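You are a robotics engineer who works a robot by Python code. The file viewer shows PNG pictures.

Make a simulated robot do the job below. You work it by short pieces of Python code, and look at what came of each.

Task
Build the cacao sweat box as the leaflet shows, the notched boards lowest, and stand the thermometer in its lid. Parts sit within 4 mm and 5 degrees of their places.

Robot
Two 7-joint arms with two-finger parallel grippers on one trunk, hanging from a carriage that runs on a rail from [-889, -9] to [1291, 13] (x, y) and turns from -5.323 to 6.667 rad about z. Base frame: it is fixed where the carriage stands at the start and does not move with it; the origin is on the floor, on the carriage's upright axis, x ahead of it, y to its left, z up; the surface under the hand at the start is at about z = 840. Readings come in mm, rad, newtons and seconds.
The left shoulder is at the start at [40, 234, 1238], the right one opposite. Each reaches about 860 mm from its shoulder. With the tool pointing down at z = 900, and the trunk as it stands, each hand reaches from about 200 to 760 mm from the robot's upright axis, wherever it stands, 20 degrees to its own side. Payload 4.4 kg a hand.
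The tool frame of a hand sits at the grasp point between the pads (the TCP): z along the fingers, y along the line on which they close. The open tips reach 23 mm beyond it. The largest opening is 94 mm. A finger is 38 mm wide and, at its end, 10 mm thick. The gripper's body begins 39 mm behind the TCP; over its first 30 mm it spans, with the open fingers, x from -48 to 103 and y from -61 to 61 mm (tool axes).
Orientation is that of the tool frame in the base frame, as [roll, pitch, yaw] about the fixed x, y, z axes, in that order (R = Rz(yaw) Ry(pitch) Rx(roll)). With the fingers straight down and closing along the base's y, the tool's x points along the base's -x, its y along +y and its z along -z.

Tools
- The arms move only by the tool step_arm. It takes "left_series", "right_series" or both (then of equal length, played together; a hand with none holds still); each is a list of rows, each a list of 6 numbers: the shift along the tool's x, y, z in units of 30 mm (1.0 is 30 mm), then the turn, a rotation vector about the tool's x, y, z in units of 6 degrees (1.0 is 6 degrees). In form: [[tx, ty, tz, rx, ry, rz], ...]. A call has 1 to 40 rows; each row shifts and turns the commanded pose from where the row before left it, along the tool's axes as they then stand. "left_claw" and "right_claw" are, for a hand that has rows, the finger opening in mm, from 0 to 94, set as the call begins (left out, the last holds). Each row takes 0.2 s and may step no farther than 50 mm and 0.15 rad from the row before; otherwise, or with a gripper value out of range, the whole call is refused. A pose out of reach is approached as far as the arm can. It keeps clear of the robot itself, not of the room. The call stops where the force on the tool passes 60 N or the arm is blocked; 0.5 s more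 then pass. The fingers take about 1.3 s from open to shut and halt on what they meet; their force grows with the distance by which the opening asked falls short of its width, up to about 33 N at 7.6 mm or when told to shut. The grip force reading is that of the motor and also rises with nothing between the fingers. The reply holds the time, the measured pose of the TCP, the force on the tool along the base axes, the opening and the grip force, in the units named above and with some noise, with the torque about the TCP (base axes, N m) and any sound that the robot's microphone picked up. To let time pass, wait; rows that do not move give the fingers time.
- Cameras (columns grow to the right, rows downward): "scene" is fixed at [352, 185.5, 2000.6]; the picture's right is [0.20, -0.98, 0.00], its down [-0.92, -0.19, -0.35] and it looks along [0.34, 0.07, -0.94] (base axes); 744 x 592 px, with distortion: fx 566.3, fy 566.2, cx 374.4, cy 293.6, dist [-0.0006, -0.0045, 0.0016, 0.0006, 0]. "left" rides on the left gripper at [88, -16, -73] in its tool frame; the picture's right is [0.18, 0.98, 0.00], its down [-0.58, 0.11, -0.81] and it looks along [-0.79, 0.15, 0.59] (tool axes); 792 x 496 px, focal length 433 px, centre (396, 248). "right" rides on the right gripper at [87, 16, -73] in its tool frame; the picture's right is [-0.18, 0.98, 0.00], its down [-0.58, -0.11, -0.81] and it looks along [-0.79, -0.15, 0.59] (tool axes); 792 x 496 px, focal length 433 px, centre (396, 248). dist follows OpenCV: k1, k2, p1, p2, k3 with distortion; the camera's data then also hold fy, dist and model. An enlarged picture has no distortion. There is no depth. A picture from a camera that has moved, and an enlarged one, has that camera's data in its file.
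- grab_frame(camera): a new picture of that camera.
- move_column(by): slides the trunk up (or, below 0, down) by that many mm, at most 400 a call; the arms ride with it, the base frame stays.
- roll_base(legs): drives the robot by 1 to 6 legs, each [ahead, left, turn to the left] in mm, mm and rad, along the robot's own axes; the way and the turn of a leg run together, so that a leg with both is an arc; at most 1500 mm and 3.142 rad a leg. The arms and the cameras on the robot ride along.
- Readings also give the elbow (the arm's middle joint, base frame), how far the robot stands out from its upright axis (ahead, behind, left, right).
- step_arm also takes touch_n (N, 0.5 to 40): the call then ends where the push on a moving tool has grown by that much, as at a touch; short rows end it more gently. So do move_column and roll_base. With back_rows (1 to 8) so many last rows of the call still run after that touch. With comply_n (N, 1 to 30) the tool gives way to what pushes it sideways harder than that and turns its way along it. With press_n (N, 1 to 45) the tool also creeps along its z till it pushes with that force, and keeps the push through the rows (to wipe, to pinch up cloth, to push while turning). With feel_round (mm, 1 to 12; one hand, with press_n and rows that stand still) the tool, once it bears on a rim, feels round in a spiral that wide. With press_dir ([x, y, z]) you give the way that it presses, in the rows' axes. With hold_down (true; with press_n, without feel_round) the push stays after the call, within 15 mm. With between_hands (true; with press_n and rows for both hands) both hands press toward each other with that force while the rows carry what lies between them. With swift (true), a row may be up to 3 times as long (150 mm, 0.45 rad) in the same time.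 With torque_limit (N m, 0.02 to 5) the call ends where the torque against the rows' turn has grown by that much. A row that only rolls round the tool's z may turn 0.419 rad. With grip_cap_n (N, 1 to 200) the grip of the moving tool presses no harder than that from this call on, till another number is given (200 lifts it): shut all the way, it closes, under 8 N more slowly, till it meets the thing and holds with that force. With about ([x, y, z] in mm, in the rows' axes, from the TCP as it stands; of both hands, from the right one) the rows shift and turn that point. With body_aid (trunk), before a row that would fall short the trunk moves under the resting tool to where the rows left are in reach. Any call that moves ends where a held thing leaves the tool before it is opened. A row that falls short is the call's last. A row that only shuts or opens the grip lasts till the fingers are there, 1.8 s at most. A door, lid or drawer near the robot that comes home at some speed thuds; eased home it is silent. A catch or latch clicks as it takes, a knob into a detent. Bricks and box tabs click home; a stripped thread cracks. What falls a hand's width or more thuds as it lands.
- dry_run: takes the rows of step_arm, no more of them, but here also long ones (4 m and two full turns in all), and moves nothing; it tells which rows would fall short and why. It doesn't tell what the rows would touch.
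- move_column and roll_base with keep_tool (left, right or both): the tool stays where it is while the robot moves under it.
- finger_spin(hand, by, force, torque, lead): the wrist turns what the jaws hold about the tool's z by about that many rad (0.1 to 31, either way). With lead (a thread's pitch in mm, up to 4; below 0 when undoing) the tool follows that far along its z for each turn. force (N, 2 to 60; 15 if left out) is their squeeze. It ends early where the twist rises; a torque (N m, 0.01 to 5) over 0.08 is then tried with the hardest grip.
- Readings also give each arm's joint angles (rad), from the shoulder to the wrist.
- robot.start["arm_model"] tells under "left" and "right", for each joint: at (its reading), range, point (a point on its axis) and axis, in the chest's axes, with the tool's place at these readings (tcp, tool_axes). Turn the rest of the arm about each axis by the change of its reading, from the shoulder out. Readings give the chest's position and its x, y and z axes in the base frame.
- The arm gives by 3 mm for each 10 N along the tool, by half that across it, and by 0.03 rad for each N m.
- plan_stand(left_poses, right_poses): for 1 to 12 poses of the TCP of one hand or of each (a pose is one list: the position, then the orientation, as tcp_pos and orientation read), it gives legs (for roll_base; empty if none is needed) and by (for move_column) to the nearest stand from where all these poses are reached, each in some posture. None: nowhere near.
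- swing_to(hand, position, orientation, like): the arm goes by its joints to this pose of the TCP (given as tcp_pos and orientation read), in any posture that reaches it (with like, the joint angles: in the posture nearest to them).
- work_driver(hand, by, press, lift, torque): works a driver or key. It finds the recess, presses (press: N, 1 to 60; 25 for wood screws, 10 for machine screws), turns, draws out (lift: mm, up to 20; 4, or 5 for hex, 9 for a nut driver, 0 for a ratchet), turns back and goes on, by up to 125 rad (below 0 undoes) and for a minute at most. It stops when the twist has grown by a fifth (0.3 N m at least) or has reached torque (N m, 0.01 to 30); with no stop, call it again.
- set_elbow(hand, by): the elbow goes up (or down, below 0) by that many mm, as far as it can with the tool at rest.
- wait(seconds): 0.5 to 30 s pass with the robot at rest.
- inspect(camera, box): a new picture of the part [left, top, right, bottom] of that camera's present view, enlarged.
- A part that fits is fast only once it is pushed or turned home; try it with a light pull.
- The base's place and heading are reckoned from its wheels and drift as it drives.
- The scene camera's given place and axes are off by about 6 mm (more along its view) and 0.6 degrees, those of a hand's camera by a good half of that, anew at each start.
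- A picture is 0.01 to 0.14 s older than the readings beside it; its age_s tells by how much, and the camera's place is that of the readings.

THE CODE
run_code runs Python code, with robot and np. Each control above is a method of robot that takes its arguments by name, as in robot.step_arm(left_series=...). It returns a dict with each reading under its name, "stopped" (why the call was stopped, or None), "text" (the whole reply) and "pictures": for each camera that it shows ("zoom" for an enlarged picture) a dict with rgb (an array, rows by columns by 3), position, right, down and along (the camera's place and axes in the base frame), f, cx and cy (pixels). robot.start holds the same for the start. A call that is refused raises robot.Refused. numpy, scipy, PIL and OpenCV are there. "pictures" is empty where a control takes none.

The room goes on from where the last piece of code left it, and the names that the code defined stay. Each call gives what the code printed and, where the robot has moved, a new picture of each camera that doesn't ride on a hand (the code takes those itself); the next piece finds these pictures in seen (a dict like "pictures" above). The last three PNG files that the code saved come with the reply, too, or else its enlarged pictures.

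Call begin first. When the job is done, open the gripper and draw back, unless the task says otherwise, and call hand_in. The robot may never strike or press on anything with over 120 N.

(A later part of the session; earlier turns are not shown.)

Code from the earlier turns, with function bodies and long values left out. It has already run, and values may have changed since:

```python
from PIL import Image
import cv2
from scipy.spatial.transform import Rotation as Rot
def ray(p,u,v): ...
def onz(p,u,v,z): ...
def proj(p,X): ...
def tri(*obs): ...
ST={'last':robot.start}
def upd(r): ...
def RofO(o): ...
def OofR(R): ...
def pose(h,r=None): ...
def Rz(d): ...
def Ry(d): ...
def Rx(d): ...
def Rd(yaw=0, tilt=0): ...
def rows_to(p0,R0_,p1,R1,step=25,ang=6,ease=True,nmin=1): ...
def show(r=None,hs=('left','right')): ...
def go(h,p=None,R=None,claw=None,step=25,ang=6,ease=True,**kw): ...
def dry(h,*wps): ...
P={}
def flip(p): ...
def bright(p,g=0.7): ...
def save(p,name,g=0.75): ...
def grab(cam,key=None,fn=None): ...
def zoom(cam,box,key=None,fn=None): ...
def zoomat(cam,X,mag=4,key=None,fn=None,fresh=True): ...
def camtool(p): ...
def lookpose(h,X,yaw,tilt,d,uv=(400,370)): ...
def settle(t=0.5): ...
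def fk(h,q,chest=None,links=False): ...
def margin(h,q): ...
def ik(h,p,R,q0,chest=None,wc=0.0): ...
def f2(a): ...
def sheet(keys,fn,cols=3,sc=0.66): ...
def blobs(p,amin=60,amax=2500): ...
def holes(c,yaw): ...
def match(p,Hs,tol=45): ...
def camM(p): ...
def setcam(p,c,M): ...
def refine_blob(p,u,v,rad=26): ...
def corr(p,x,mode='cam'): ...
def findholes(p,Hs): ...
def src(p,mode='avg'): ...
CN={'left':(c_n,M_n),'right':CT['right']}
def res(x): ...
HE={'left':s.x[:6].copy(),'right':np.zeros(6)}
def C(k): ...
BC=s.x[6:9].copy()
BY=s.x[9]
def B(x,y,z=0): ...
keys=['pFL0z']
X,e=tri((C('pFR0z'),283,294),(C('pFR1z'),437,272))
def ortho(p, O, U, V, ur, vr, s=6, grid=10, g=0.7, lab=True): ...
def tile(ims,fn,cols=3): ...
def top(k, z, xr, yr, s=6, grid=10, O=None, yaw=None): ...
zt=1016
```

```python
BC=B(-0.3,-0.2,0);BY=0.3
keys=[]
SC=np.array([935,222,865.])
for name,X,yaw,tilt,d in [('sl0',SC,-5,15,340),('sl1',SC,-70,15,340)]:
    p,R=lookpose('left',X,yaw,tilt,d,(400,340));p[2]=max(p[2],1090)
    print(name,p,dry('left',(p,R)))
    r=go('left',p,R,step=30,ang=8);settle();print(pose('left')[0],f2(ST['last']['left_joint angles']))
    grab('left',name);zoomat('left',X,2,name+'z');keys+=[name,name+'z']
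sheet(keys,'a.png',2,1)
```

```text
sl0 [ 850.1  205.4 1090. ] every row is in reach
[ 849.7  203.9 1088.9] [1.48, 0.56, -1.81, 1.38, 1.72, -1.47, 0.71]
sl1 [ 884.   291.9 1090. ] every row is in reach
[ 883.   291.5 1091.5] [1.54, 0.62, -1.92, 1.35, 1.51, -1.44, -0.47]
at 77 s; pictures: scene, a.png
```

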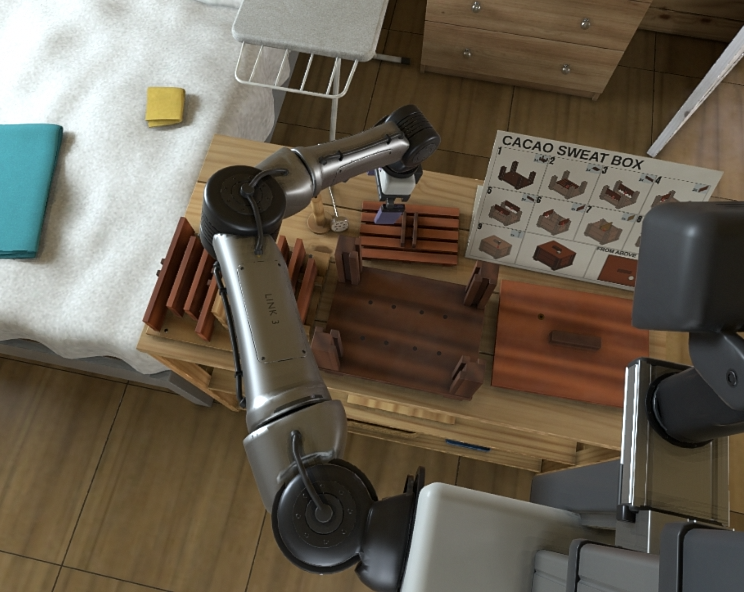

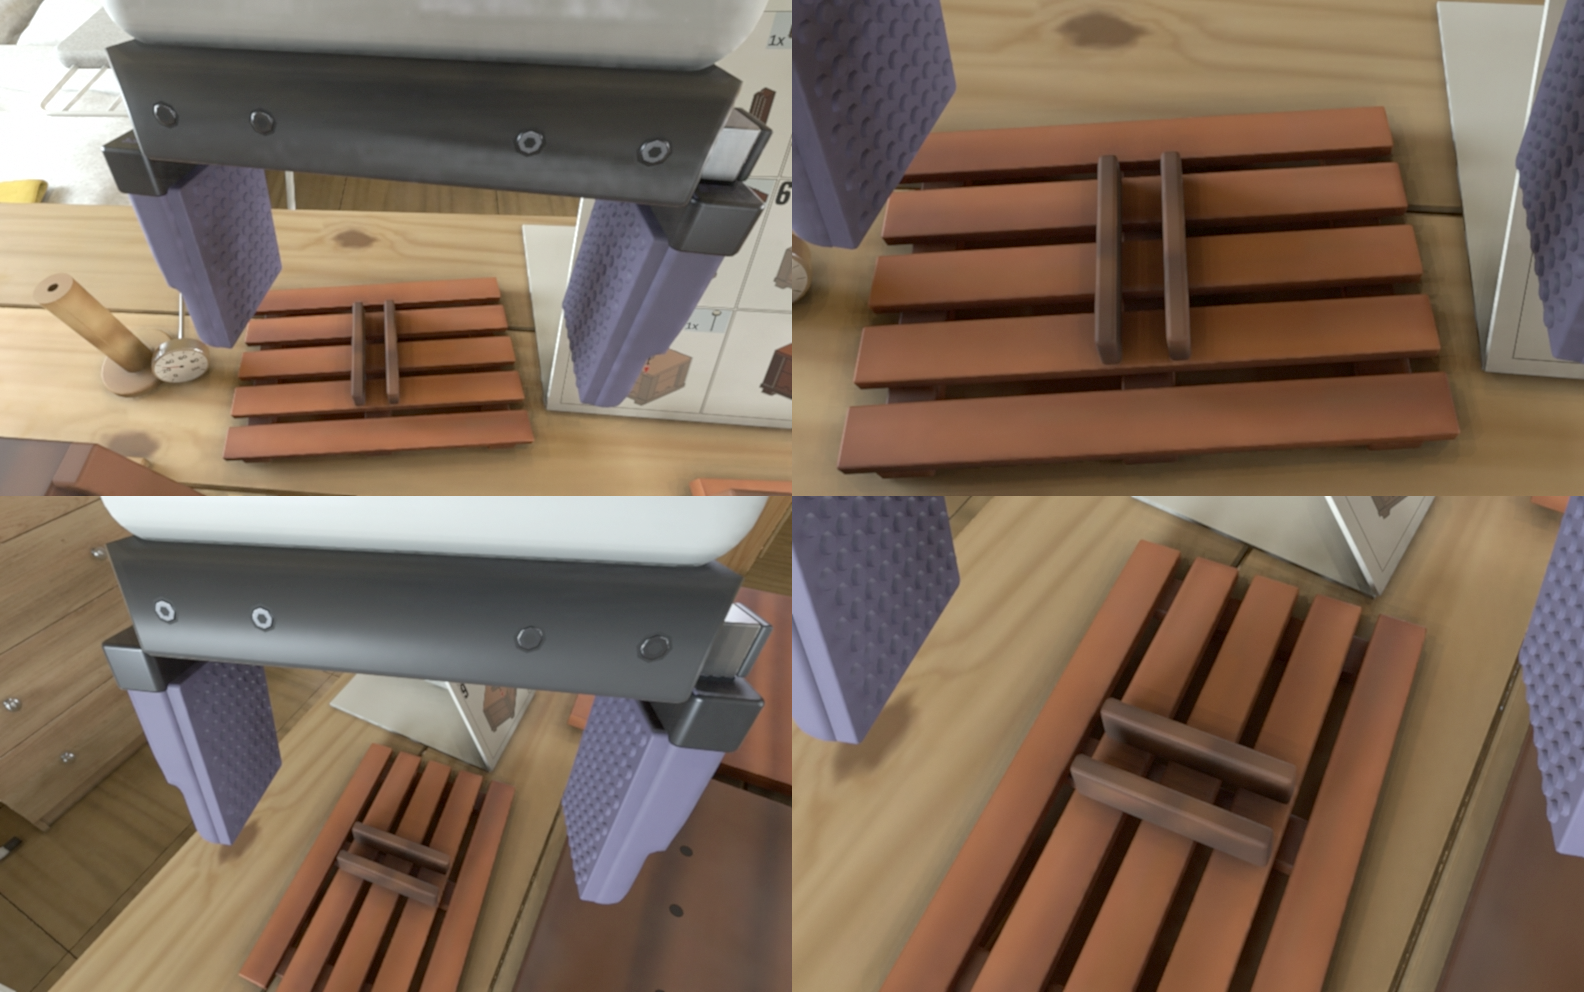

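```python
a,b=C('sl0z'),C('sl1z')
for n,o1,o2 in [('farR',(1384-792,107),(1142-792,541-496)),('nearR',(1459-792,433),(1426-792,629-496)),('ribR far',(1170-792,154),(1108-792,704-496)),('ribR near',(1180-792,346),(1295-792,772-496)),('ribL far',(1108-792,157),(1076-792,760-496)),('ribL near',(1109-792,351),(1271-792,835-496))]:
    print(n,tri((a,*o1),(b,*o2)))
print(tri((C('sl0'),224,457),(C('sl1'),240,974-496)))
print('knot',tri((C('sl0z'),308,32),(C('sl1z'),82,243)))
```

```text
farR (array([1011.7,  140.4,  857. ]), [0.0, 0.0])
nearR (array([872.8, 121.7, 857.2]), [0.3, 0.3])
ribR far (array([966.8, 232.3, 880.5]), [0.6, 0.6])
ribR near (array([889.7, 220.8, 878.2]), [1.3, 1.3])
ribL far (array([964.4, 257.8, 879.6]), [0.7, 0.7])
ribL near (array([886.7, 246. , 876.7]), [1.5, 1.5])
(array([879.4, 329.6, 961.4]), [61.7, 61.7])
knot (array([1064.3,  281.3,  838.7]), [0.4, 0.4])
at 77 s; pictures: none, as the robot has not moved
```

```python
SC=np.array([927,239,857.]);SY=7.7
tile([top(k,857.3,(-80,80),(-120,120),3.2,10,SC,SY) for k in ['sl0z','sl1z']]+[top(k,880,(-50,50),(-75,75),5,10,SC,SY) for k in ['sl0z','sl1z']],'a.png',2)
```

```text
at 77 s; pictures: a.png
```

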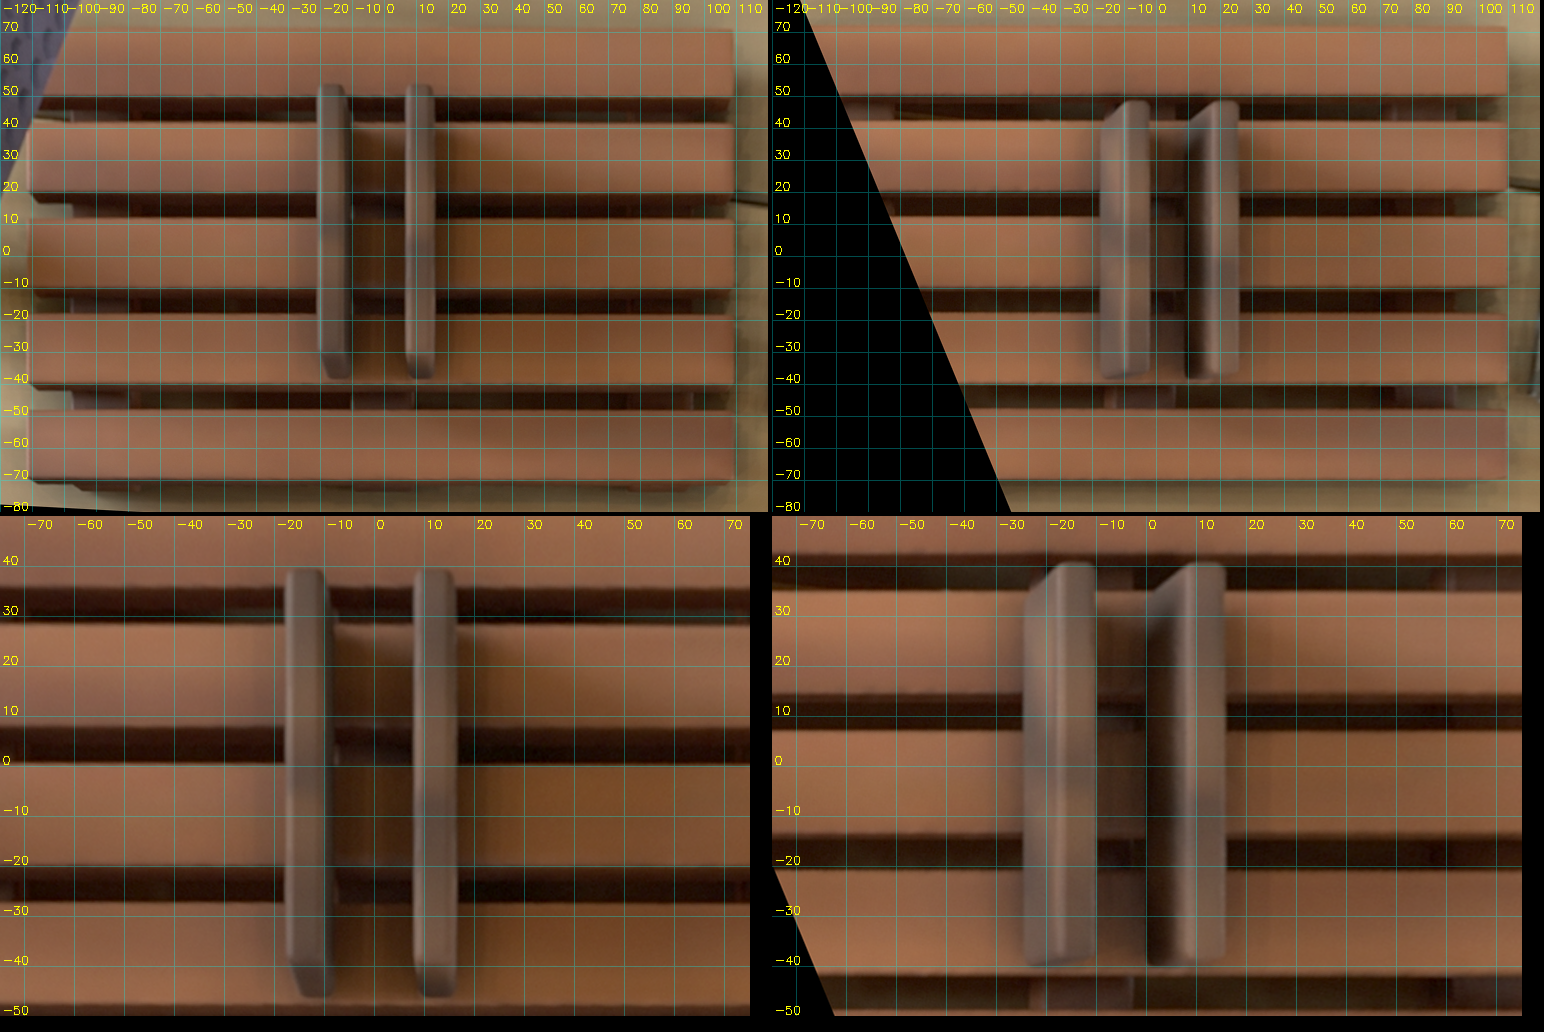

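```python
SC=np.array([927.7,240.1,857.3])
r=upd(robot.move_column(by=-0.0001)) if False else None
p,R=lookpose('left',BC,0,20,320,(400,365));p[2]=1085
go('left',p,R,step=30,ang=8);settle();print(p)
Hs=holes(B(0.3,0.2,0),0.5)
def rel(h,d=(0,0,0),n=2,**kw):
    R=pose(h)[1];v=R.T@np.array(d,float)/30/n
    return upd(robot.step_arm(**{h+'_series':[[float(v[0]),float(v[1]),float(v[2]),0,0,0]]*n},**kw))
def test(lbl):
    settle();z=zoom('left',[198,248,594,496]);o=findholes(C(z),Hs)
    if 'ref' not in ST:ST['ref']=z
    q=C(ST['ref']);e=np.array([onz(q,u,v,BC[2])-Hs[j] for j,u,v in o]).mean(0)
    print(lbl,'tcp',pose('left')[0],'cam',z['position'],'image shift',f2(-e[:2]),len(o),ST['last']['chest position'])
ST.pop('ref',None);test('start')
for d in [(0,0,0),(20,0,0),(-20,0,0),(0,20,0),(0,-20,0),(0,0,20)]:
    rel('left',d);rel('left',-np.array(d));test(d)
for d in [(1,0,0),(1,0,0),(-1,0,0),(-1,0,0),(0,1,0),(0,-1,0)]:
    rel('left',d);test(d)
```

```text
[ 657.6  187.7 1085. ]
start tcp [ 658.4  188.1 1082.8] cam [ 601.1  173.8 1180.9] image shift [0.05, -0.53] 8 [289.1, 2.6, 1379.8]
(0, 0, 0) tcp [ 658.4  188.1 1082.8] cam [ 601.1  173.7 1180.9] image shift [0.06, -0.58] 8 [289.1, 2.6, 1379.8]
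(20, 0, 0) tcp [ 658.9  187.9 1084. ] cam [ 601.8  171.6 1182.4] image shift [0.51, -0.3] 8 [289.1, 2.6, 1379.8]
(-20, 0, 0) tcp [ 658.1  188.6 1084.4] cam [ 600.5  173.3 1183.2] image shift [0.45, -0.58] 8 [288.0, 1.7, 1382.6]
(0, 20, 0) tcp [ 658.8  186.7 1083.9] cam [ 600.9  169.6 1183.4] image shift [0.86, -2.79] 8 [288.0, 1.7, 1382.6]
(0, -20, 0) tcp [ 660.   185.7 1081.5] cam [ 601.8  170.7 1182. ] image shift [0.89, -2.18] 8 [288.0, 1.7, 1382.9]
(0, 0, 20) tcp [ 659.2  187.7 1084.1] cam [ 600.3  172.4 1182.9] image shift [0.47, -0.8] 8 [288.0, 1.7, 1382.9]
(1, 0, 0) tcp [ 659.2  188.  1084.7] cam [ 602.9  172.7 1183.3] image shift [1.53, -0.57] 8 [288.0, 1.7, 1382.9]
(1, 0, 0) tcp [ 661.4  187.8 1083.7] cam [ 604.   172.1 1182.6] image shift [3.64, -1.13] 8 [288.0, 1.7, 1382.9]
(-1, 0, 0) tcp [ 659.6  188.4 1084. ] cam [ 602.7  172.8 1182.4] image shift [2.4, -0.31] 8 [288.0, 1.7, 1382.9]
(-1, 0, 0) tcp [ 659.   190.  1084.9] cam [ 600.4  173.  1183.5] image shift [0.18, 0.29] 8 [288.0, 1.7, 1382.9]
(0, 1, 0) tcp [ 658.   190.2 1081.7] cam [ 600.9  172.1 1182.2] image shift [-0.19, 0.15] 8 [288.0, 1.7, 1382.9]
(0, -1, 0) tcp [ 657.2  188.1 1083.6] cam [ 599.8  171.5 1181.7] image shift [0.41, -0.78] 8 [288.0, 1.7, 1382.9]
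at 99 s; pictures: scene, 175_zoom.png, 178_zoom.png, 181_zoom.png
```

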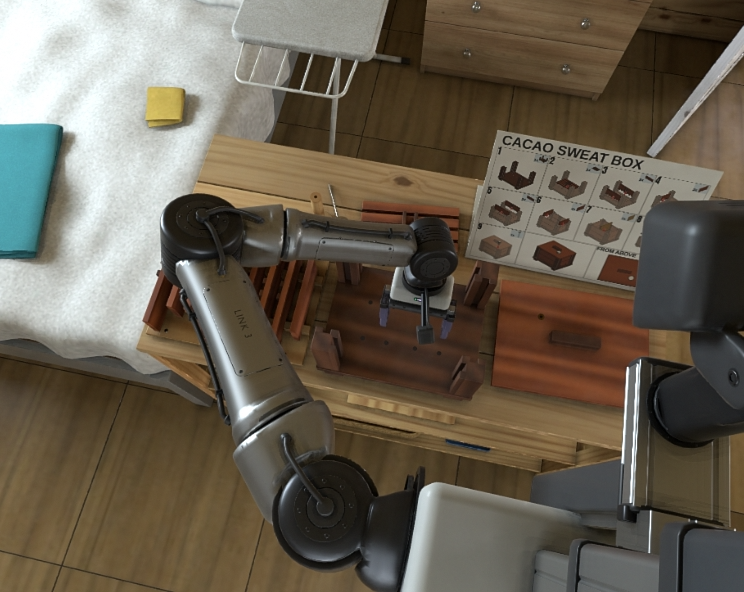

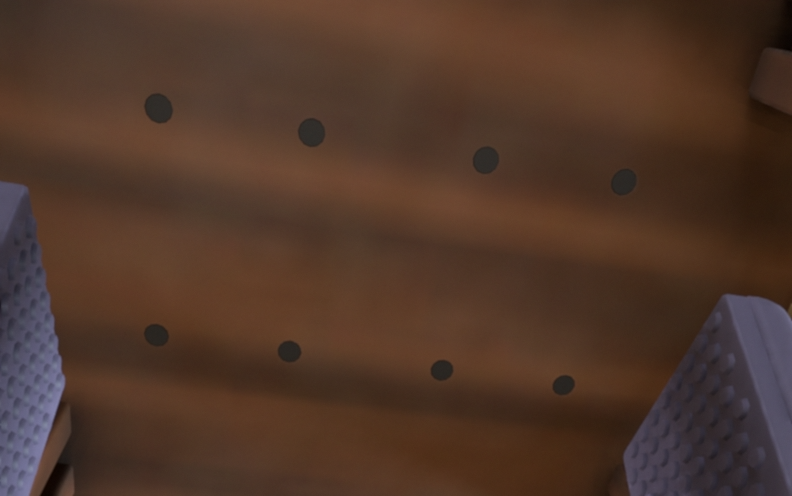

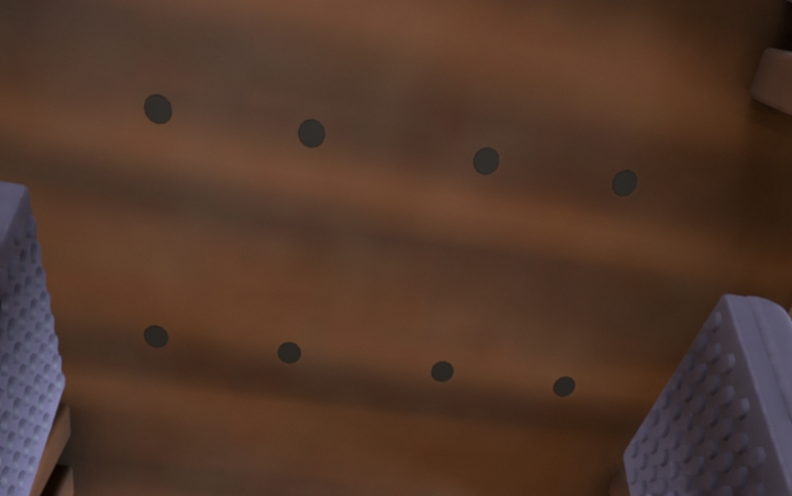

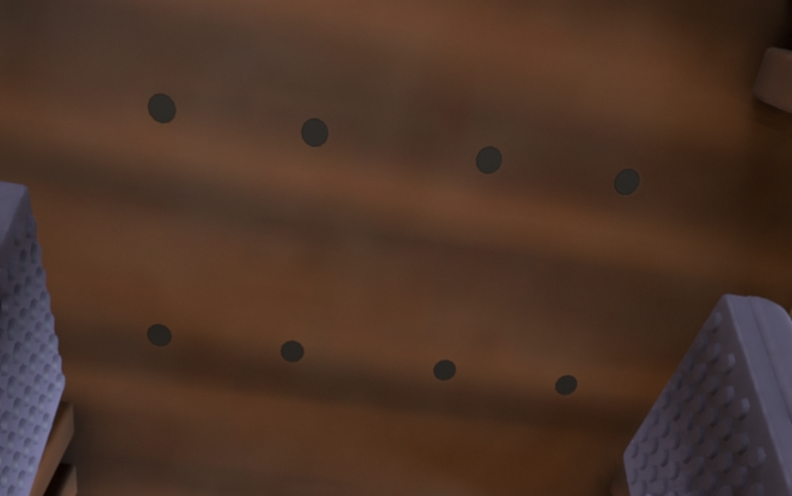

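```python
CMD={}
def reset(h):
    p,R=pose(h);CMD[h]=dict(p=p,R=R,vp=1.0,vr=1.0)
def apply_rows(p,R,rows):
    for r in rows:
        p=p+R@np.array(r[:3])*30;R=R@Rot.from_rotvec(np.radians(np.array(r[3:])*6)).as_matrix()
    return p,R
def step(h,rows,claw=None,free=True,**kw):
    a={h+'_series':[[float(x) for x in r] for r in rows]}
    if claw is not None:a[h+'_claw']=float(claw)
    r=upd(robot.step_arm(**a,**kw));c=CMD[h]
    p,R=apply_rows(c['p'],c['R'],rows);pm,Rm=pose(h)
    dr=Rot.from_matrix(R.T@Rm).as_rotvec()
    if r['stopped'] or np.linalg.norm(pm-p)>6 or np.linalg.norm(dr)>0.03 or 'press_n' in kw or 'comply_n' in kw:
        if r['stopped']:print('STOP:',r['stopped'])
        elif not('press_n' in kw or 'comply_n' in kw): print('OFF by',pm-p,f2(np.degrees(dr)),[l for l in r['text'].split('\n') if 'short' in l or 'reach' in l])
        reset(h)
    elif free:
        d=np.linalg.norm(p-c['p']);c['vp']+=(0.0012*d)**2*c['vr']*4+0.01;c['vr']+=0.01
        K=c['vp']/(c['vp']+1.0);c['p']=p+K*(pm-p);c['vp']*=1-K
        K=c['vr']/(c['vr']+1.0);c['R']=R@Rot.from_rotvec(K*dr).as_matrix();c['vr']*=1-K
    else:c['p'],c['R']=p,R
    for l in r['text'].split('\n'):
        if any(w in l.lower() for w in('sound','heard','micro','thud','click')):print(l)
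    return r
def go(h,p=None,R=None,claw=None,step_=25,ang=6,ease=True,nmin=1,free=True,**kw):
    c=CMD[h]
    if p is None:p=c['p']
    if R is None:R=c['R']
    rows=rows_to(c['p'],c['R'],p,R,step_,ang,ease,nmin)
    for i in range(0,len(rows),40):
        r=step(h,rows[i:i+40],claw,free,**kw)
        if r['stopped']:break
    return r
def by(h,d,**kw): return go(h,CMD[h]['p']+np.array(d,float),**kw)
def claw(h,w,**kw):
    r=step(h,[[0]*6]*2,w,free=False,**kw);return settle()
def column(dz):
    r=upd(robot.move_column(by=dz));reset('left');reset('right');return r
def st(h='left'):
    r=ST['last'];p,R=pose(h)
    print(h,'meas',p,'cmd',CMD[h]['p'],'z',np.round(R[:,2],3).tolist(),'yaw %.2f'%np.degrees(np.arctan2(-R[0,1],R[1,1])),'F',r.get(h+'_mean force',r[h+'_wrist_force']),'T',r[h+'_torque'],'gap',r[h+'_finger_gap'],'gf',r[h+'_grip_force'],'qmargin %.2f'%margin(h,np.array(r[h+'_joint angles'])).min())
reset('left');reset('right')
go('left',[760,230,1150],Rd(7.7));column(-50)
print(dry('left',([927.7,240.1,1090],Rd(7.7)),([927.7,240.1,883],Rd(7.7))))
go('left',[927.7,240.1,1090],Rd(7.7),claw=60);st()
go('left',[927.7,240.1,935],Rd(7.7));settle();st()
grab('left','g0','a.png')
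```

```text
every row is in reach
left meas [ 925.9  241.9 1089.8] cmd [ 926.7  241.1 1089.9] z [0.001, -0.002, -1.0] yaw 7.65 F [0.1, 0.5, -0.3] T [-0.01, -0.02, 0.0] gap 59.9 gf 0.1 qmargin 0.63
left meas [928.5 241.9 936.2] cmd [928.  240.8 935.5] z [0.002, -0.002, -1.0] yaw 7.65 F [-0.51, 0.26, 0.15] T [-0.02, -0.01, 0.01] gap 59.9 gf 0.0 qmargin 0.76
at 108 s; pictures: scene, a.png
```

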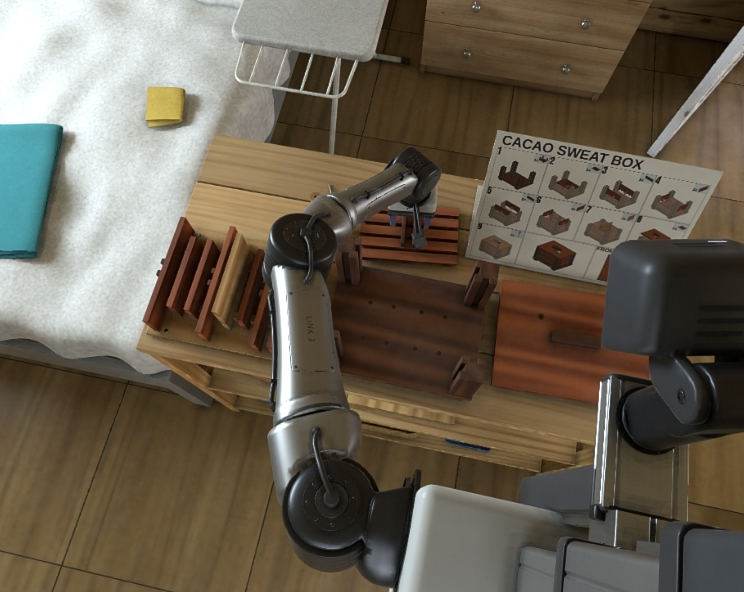

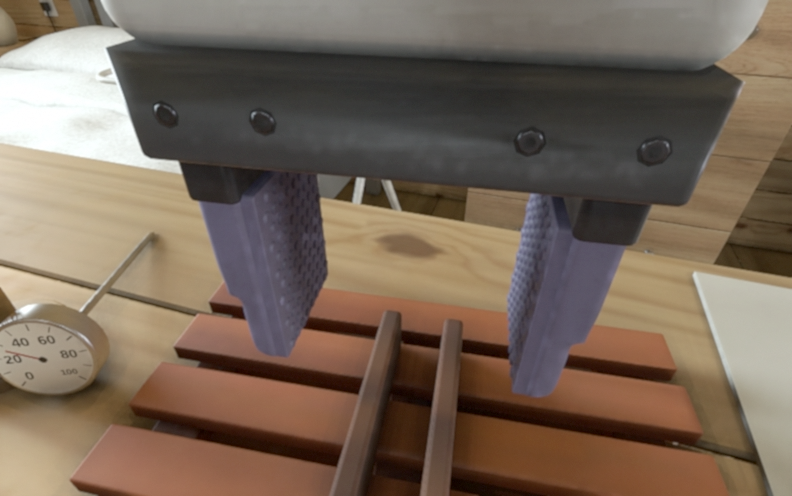

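```python
go('left',[927.7,240.1,892],Rd(7.7),step_=15);settle();st()
r=go('left',[927.7,240.1,874],Rd(7.7),step_=1.5,ease=False,touch_n=3);st();settle();st()
grab('left','g1','a.png')
```

```text
left meas [929.9 241.1 890.7] cmd [928.4 240.4 891.7] z [0.002, -0.002, -1.0] yaw 7.65 F [0.38, -0.1, -0.07] T [0.0, -0.02, 0.02] gap 59.9 gf 0.0 qmargin 0.78
STOP: stopped in row 10 (left hand): the force on the tool changed by as much as was asked; the commanded pose now lies on the row's line, as far along as the tool got
left meas [928.  241.2 880.5] cmd [928.  241.2 880.5] z [0.002, -0.0, -1.0] yaw 7.65 F [-0.4, -0.2, 0.0] T [0.04, 0.0, 0.03] gap 59.9 gf 0.7 qmargin 0.79
left meas [928.  241.2 880.5] cmd [928.  241.2 880.5] z [0.002, -0.0, -1.0] yaw 7.65 F [-0.21, 0.44, 0.12] T [-0.01, 0.01, -0.01] gap 59.9 gf 0.0 qmargin 0.79
at 113 s; pictures: scene, a.png
```

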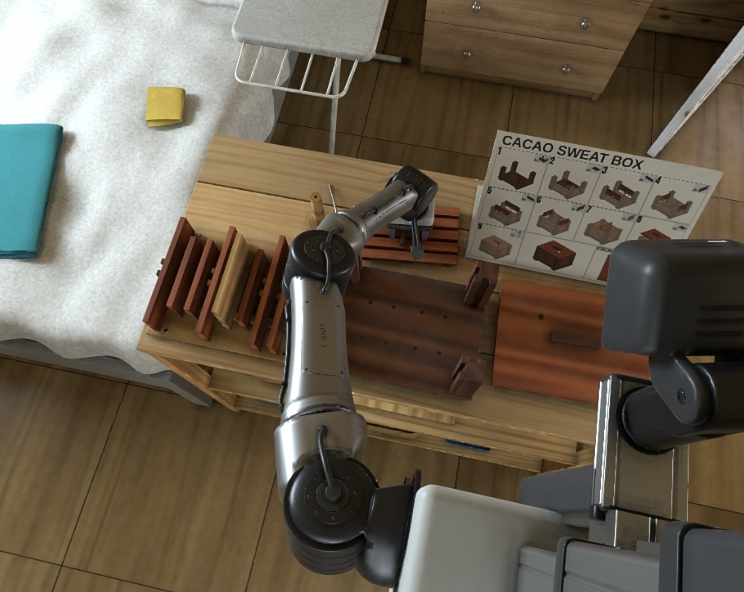

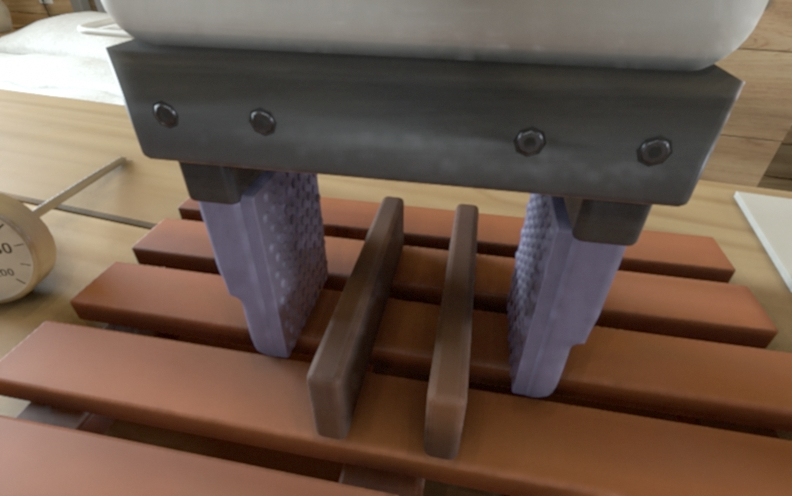

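```python
go('left',[927.7,240.3,882.5],Rd(7.7))
claw('left',40);claw('left',0);st()
go('left',[927.7,240.3,915],step_=8);settle(1);st()
grab('left','g2','a.png')
```

```text
left meas [927.8 240.7 882.6] cmd [927.8 240.7 882.6] z [0.0, 0.007, -1.0] yaw 7.71 F [-0.56, 0.29, -0.03] T [-0.22, 0.14, -0.09] gap 34.0 gf 33.0 qmargin 0.78
left meas [926.3 238.8 914.6] cmd [927.3 239.8 914.8] z [0.0, 0.006, -1.0] yaw 7.77 F [-0.03, 0.27, -2.33] T [0.04, -0.02, 0.03] gap 34.0 gf 33.3 qmargin 0.79
at 120 s; pictures: scene, a.png
```

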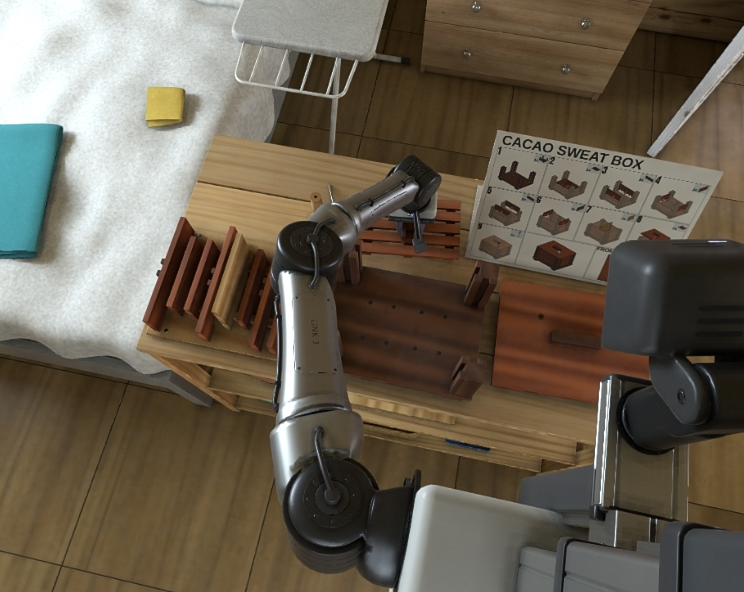

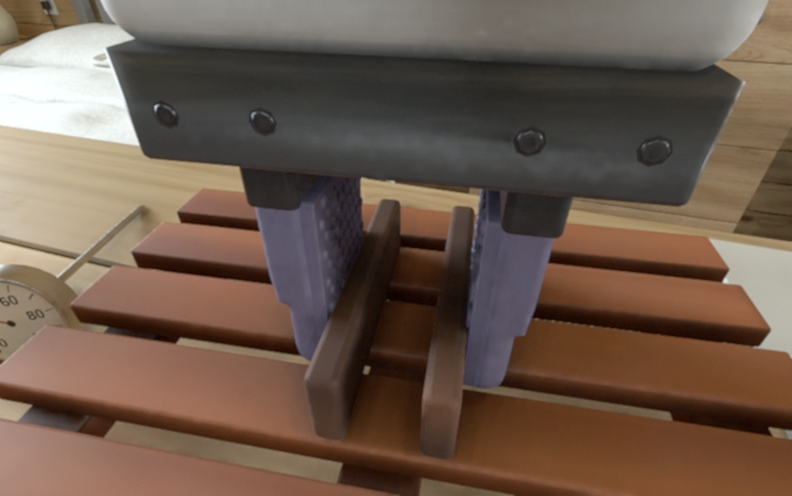

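```python
def T(k):
    # picture with camera expressed in the tool frame
    p=P[k] if isinstance(k,str) else k;h=p['hand'];c,M=CN[h];x=HE[h]
    return setcam(p,c+M@x[:3],M@Rot.from_rotvec(np.radians(x[3:6])).as_matrix())
im1=ortho(T('g2'),[0,0,25.2],[0,-1,0],[-1,0,0],(-120,120),(-60,80),5,10)
im2=ortho(T('g2'),[0,0,2.3],[0,-1,0],[-1,0,0],(-40,40),(-60,60),5,10)
tile([im1,im2],'a.png',1)
go('left',[927.7,240.3,1090],step_=22)
go('left',[BC[0],BC[1],1090],Rd(BY),step_=22);settle();st()
grab('left','g3','b.png')
```

```text
left meas [ 697.7  206.3 1090.4] cmd [ 698.4  206.8 1090. ] z [0.001, 0.001, -1.0] yaw 0.38 F [-0.16, 0.2, -2.09] T [0.02, -0.01, -0.02] gap 34.0 gf 32.5 qmargin 0.32
at 126 s; pictures: scene, a.png, b.png
```

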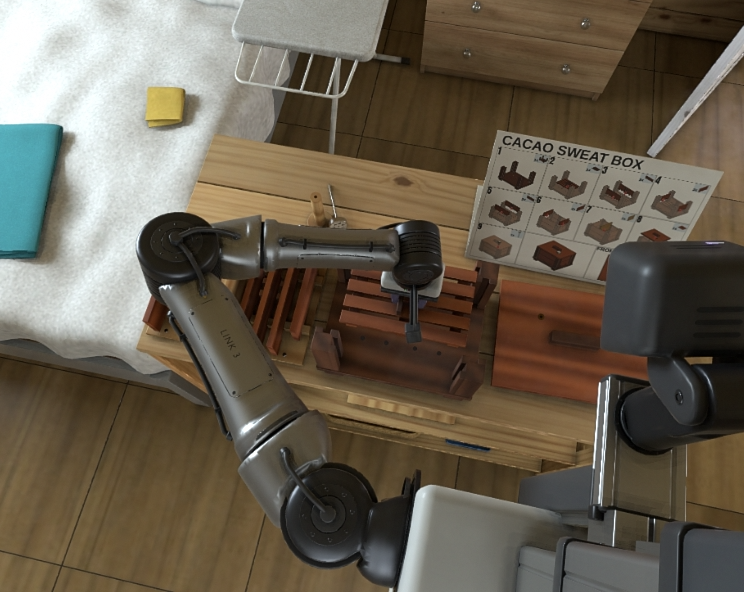

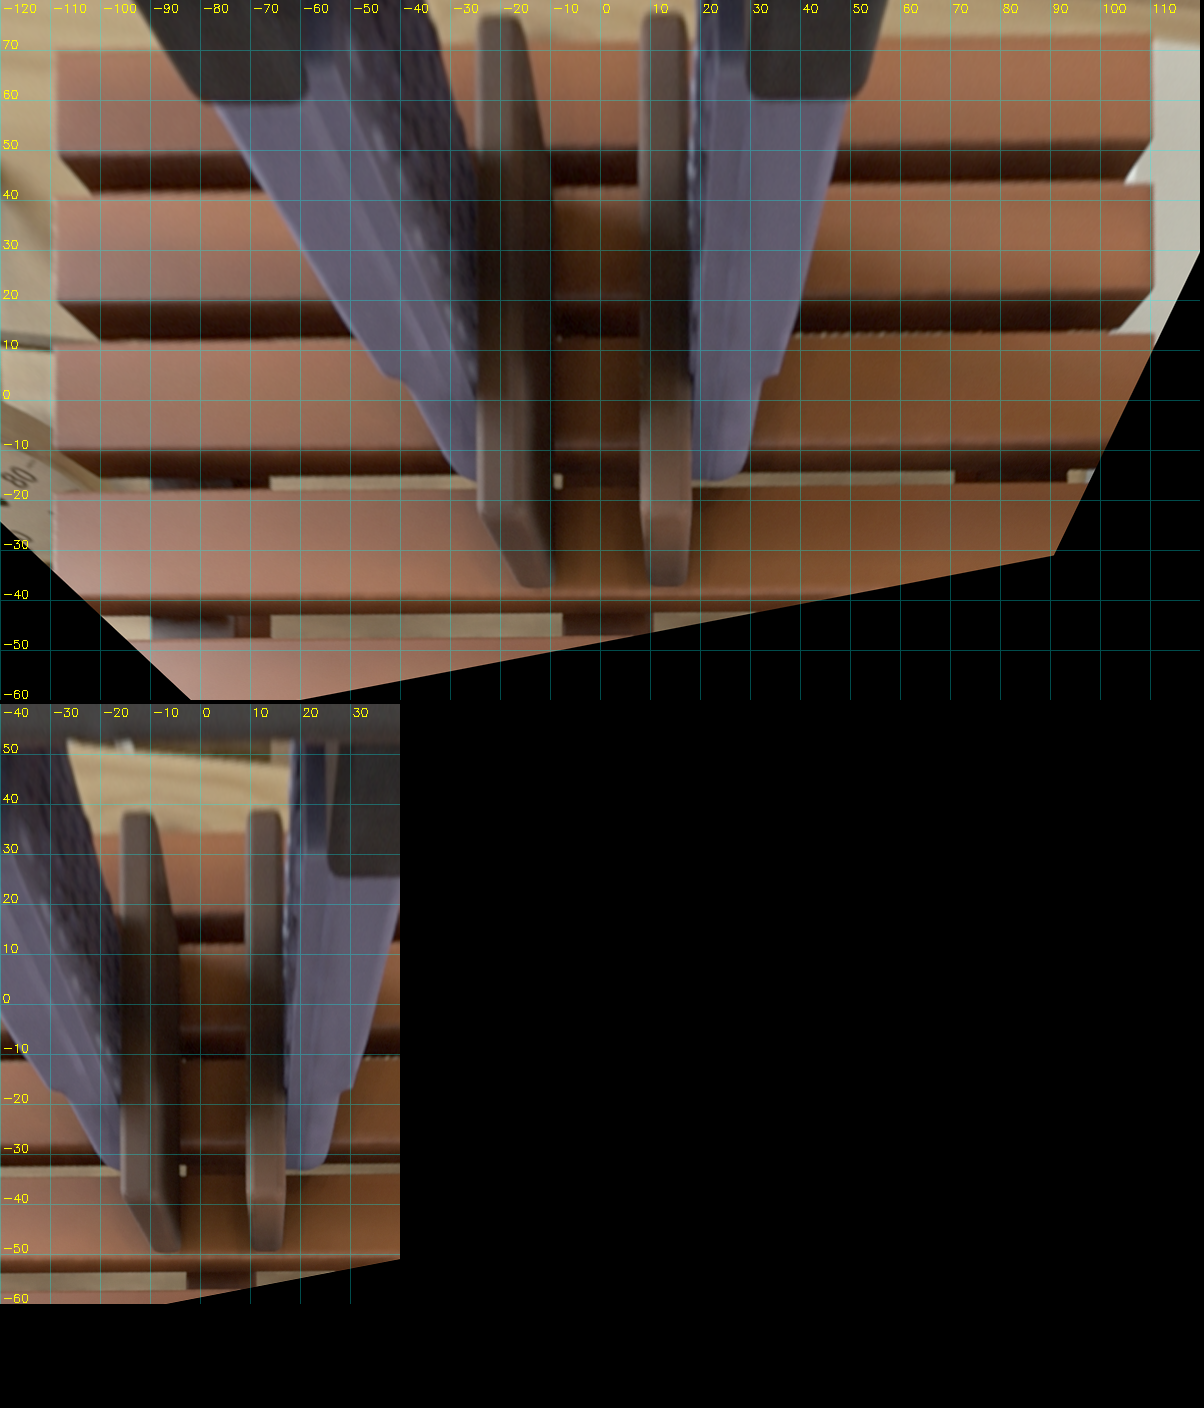

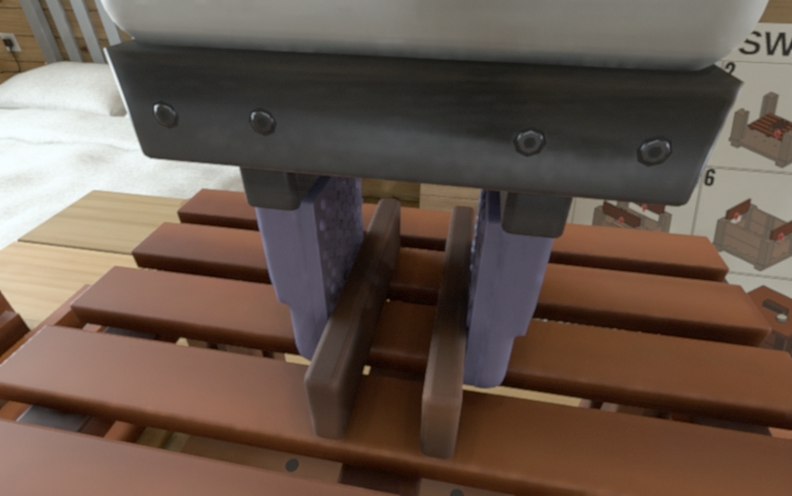

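```python
tx,ty=BC[0]-0.8,BC[1]+0.2
r=go('left',[tx,ty,926],Rd(BY-0.1),step_=10,touch_n=4);settle();st()
grab('left','g4','a.png')
tile([top('g4',pose('left')[0][2]-25.2,(-60,125),(-160,160),4.5)],'b.png',1)
```

```text
left meas [698.5 205.4 926.9] cmd [698.  206.8 926.2] z [0.001, 0.001, -1.0] yaw 0.38 F [-0.04, -0.11, -2.06] T [0.01, -0.01, -0.01] gap 34.0 gf 33.0 qmargin 0.56
at 134 s; pictures: scene, a.png, b.png
```

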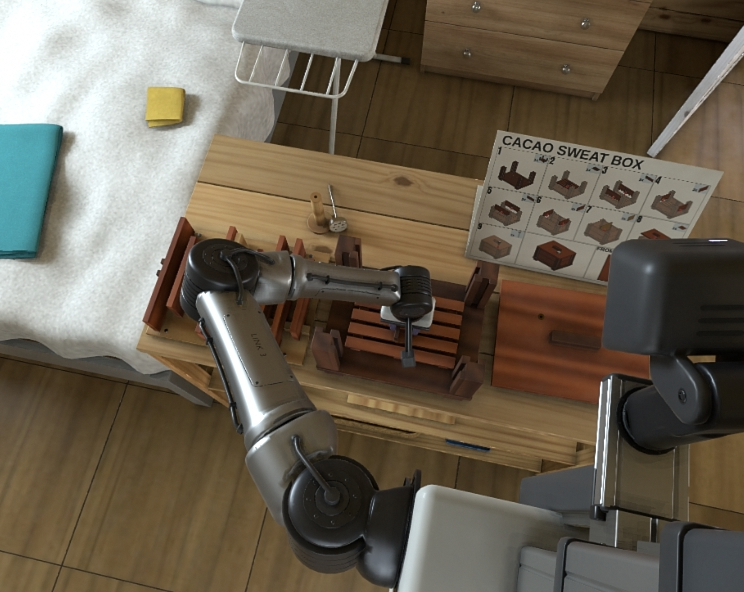

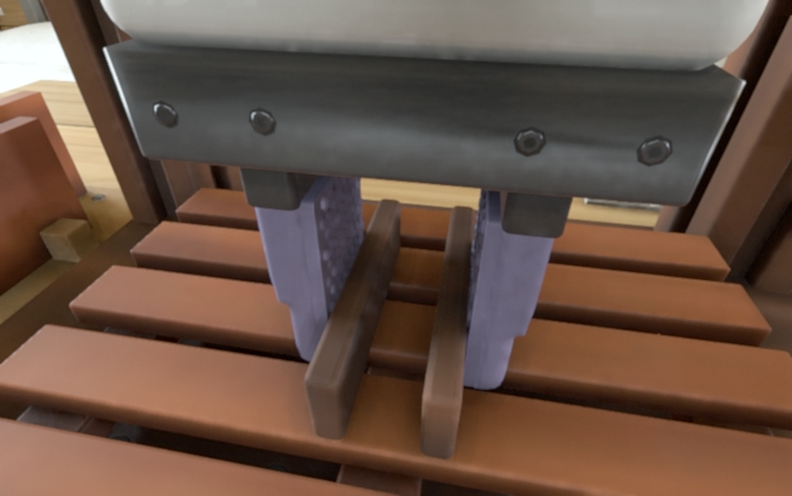

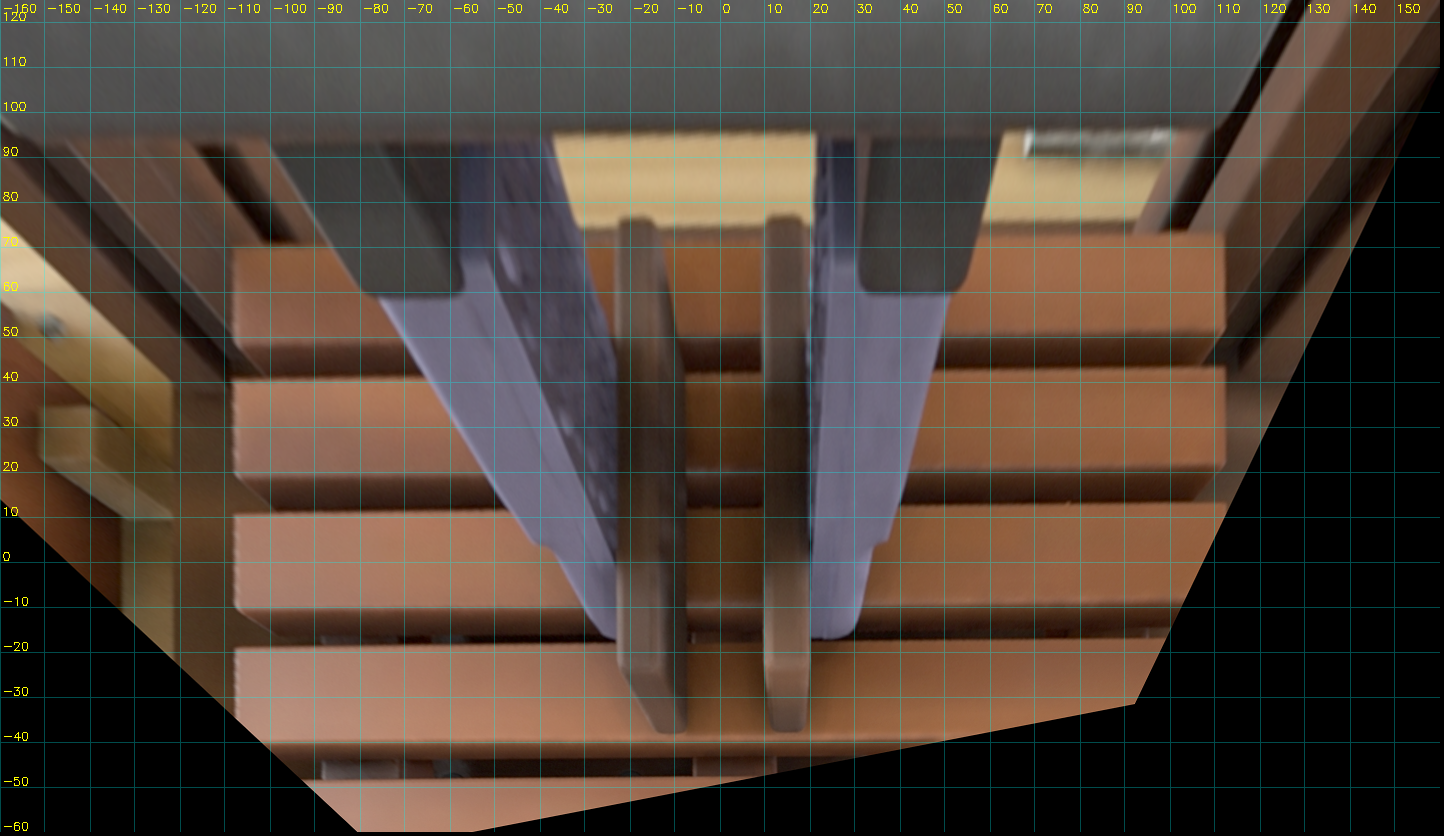

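```python
ZF=875.4;ZT=1016.0
def boxedges(x0,x1,y0,y1,z0,z1,F=None):
    F=F or (lambda x,y,z:B(x,y,z-BC[2]))
    V=np.array([F(x,y,z) for x in(x0,x1) for y in(y0,y1) for z in(z0,z1)])
    return [(V[i],V[j]) for i in range(8) for j in range(i+1,8) if bin(i^j).count('1')==1]
def posts():
    E=[]
    for sx in(1,-1):
        for sy in(1,-1):
            for x0,x1,y0,y1 in[(73.5,88,113,127.5),(102,116.3,113,123),(73.5,83,141.4,156),(82.3,116.3,122,156)]:
                E+=boxedges(sx*x0,sx*x1,sy*y0,sy*y1,ZF,ZT)
    return E
def overlay(p,E,fn=None,sc=1.5,col=(0,255,255),im=None,g=0.65,alpha=0.6):
    if im is None:im=cv2.resize(bright(p,g),None,fx=sc,fy=sc,interpolation=cv2.INTER_CUBIC)
    ov=im.copy();o=np.array(p['position']);al=np.array(p['along'])
    for a,b in E:
        a=np.array(a,float);b=np.array(b,float);da,db=(a-o)@al,(b-o)@al
        if da<15 and db<15:continue
        if da<15:a=a+(b-a)*(15-da)/(db-da)
        if db<15:b=b+(a-b)*(15-db)/(da-db)
        u=proj(p,[a,b])*sc-0.5
        cv2.line(ov,tuple(int(x) for x in np.round(u[0]*16)),tuple(int(x) for x in np.round(u[1]*16)),col,1,cv2.LINE_AA,4)
    im=cv2.addWeighted(im,1-alpha,ov,alpha,0)
    if fn:Image.fromarray(im).save(fn)
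    return im
im=overlay(C('g4'),posts(),sc=2)
overlay(C('g4'),boxedges(-71,71,-110,110,901.5,901.5),'a.png',2,(255,255,0),im);
```

```text
at 134 s; pictures: a.png
```

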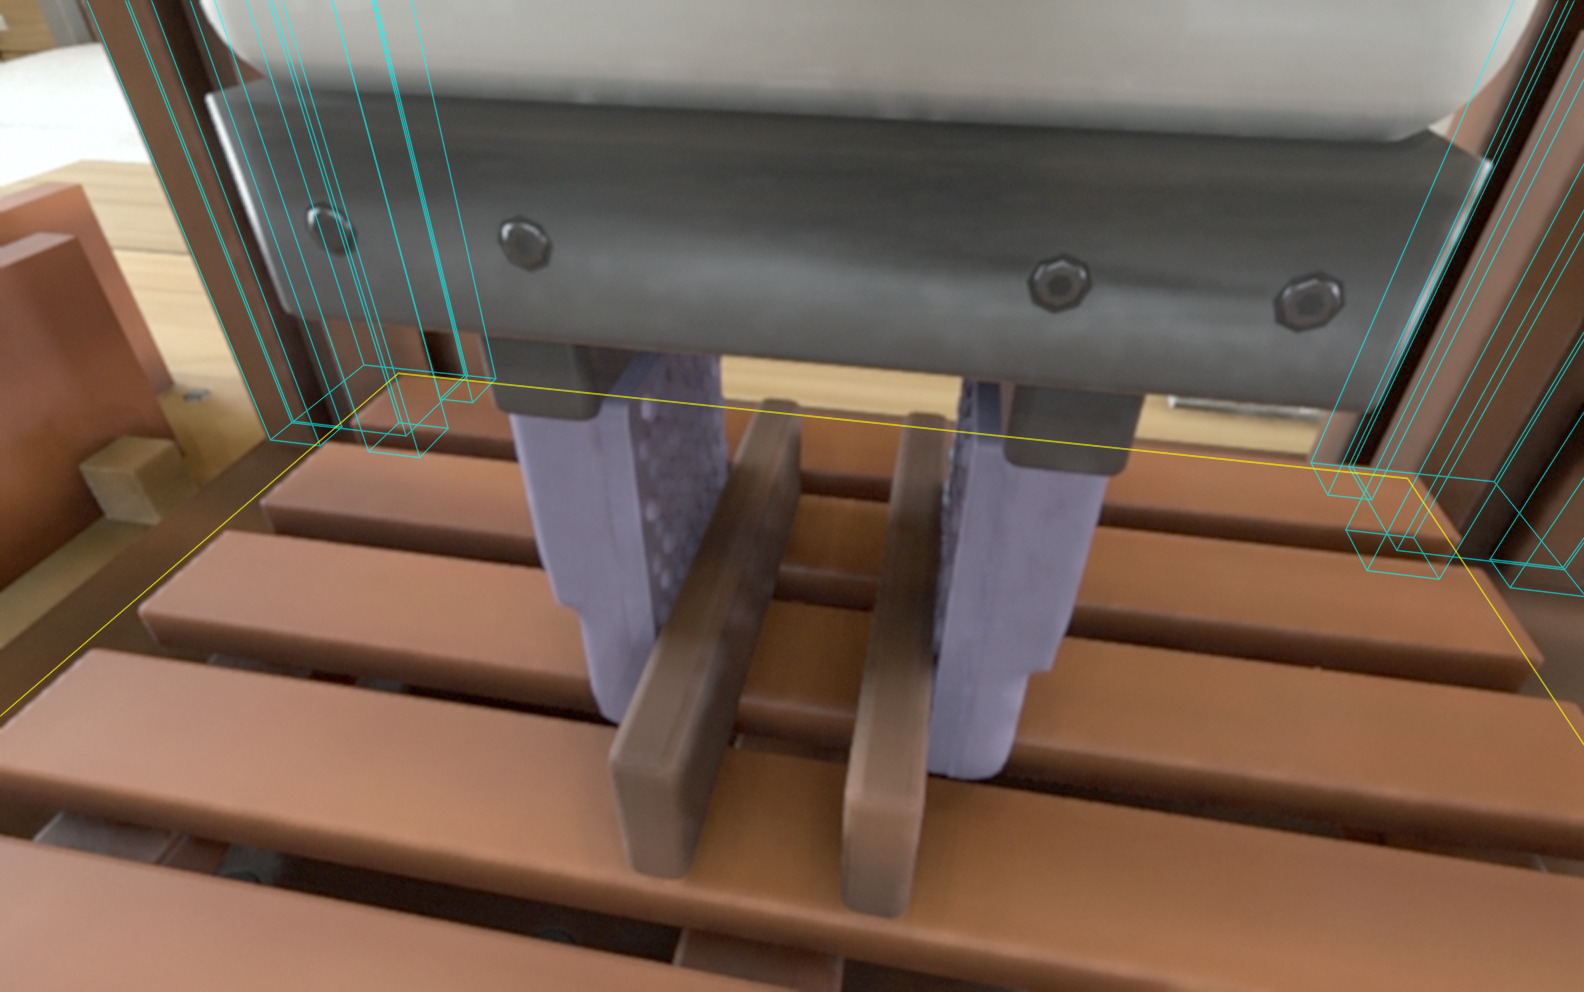

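```python
by('left',[-0.3,1.8,0]);settle();st()
r=by('left',[0,0,-14],step_=1.5,ease=False,touch_n=4);settle();st()
claw('left',50);st()
go('left',CMD['left']['p']+[0,0,60],step_=15)
p,R=lookpose('left',B(0,0,20),0,25,330,(400,350));print(p);p[2]=max(p[2],1085)
go('left',[p[0],p[1],p[2]],R,claw=94);settle();st()
grab('left','k0','a.png');zoomat('left',B(0,0,20),1.6,'k0z')
im=overlay(C('k0z'),posts(),sc=2)
overlay(C('k0z'),boxedges(-71,71,-110,110,892.7,892.7)+boxedges(-40,40,-17,17,915.5,915.5),'b.png',2,(255,255,0),im);
```

```text
left meas [698.7 207.5 926.7] cmd [697.9 208.4 926.3] z [0.001, 0.001, -1.0] yaw 0.38 F [-0.4, -0.07, -1.8] T [0.02, -0.06, 0.0] gap 34.0 gf 32.5 qmargin 0.55
STOP: stopped in row 9 (left hand): the force on the tool changed by as much as was asked; the commanded pose now lies on the row's line, as far along as the tool got
left meas [697.5 208.2 918.8] cmd [696.6 208.1 918.7] z [0.001, 0.003, -1.0] yaw 0.38 F [-0.42, 0.28, -0.61] T [0.03, 0.04, -0.01] gap 34.0 gf 32.8 qmargin 0.57
left meas [697.5 208.2 918.8] cmd [696.6 208.1 918.7] z [0.002, 0.004, -1.0] yaw -0.09 F [-0.34, 0.05, -0.41] T [0.01, 0.01, 0.0] gap 49.8 gf 0.0 qmargin 0.57
[ 663.   185.1 1109.7]
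left meas [ 665.7  186.7 1109.1] cmd [ 663.9  185.8 1109.6] z [-0.422, 0.001, -0.906] yaw -0.19 F [0.05, -0.28, -0.57] T [0.02, -0.03, 0.0] gap 94.0 gf 0.1 qmargin 0.45
at 143 s; pictures: scene, a.png, b.png
```

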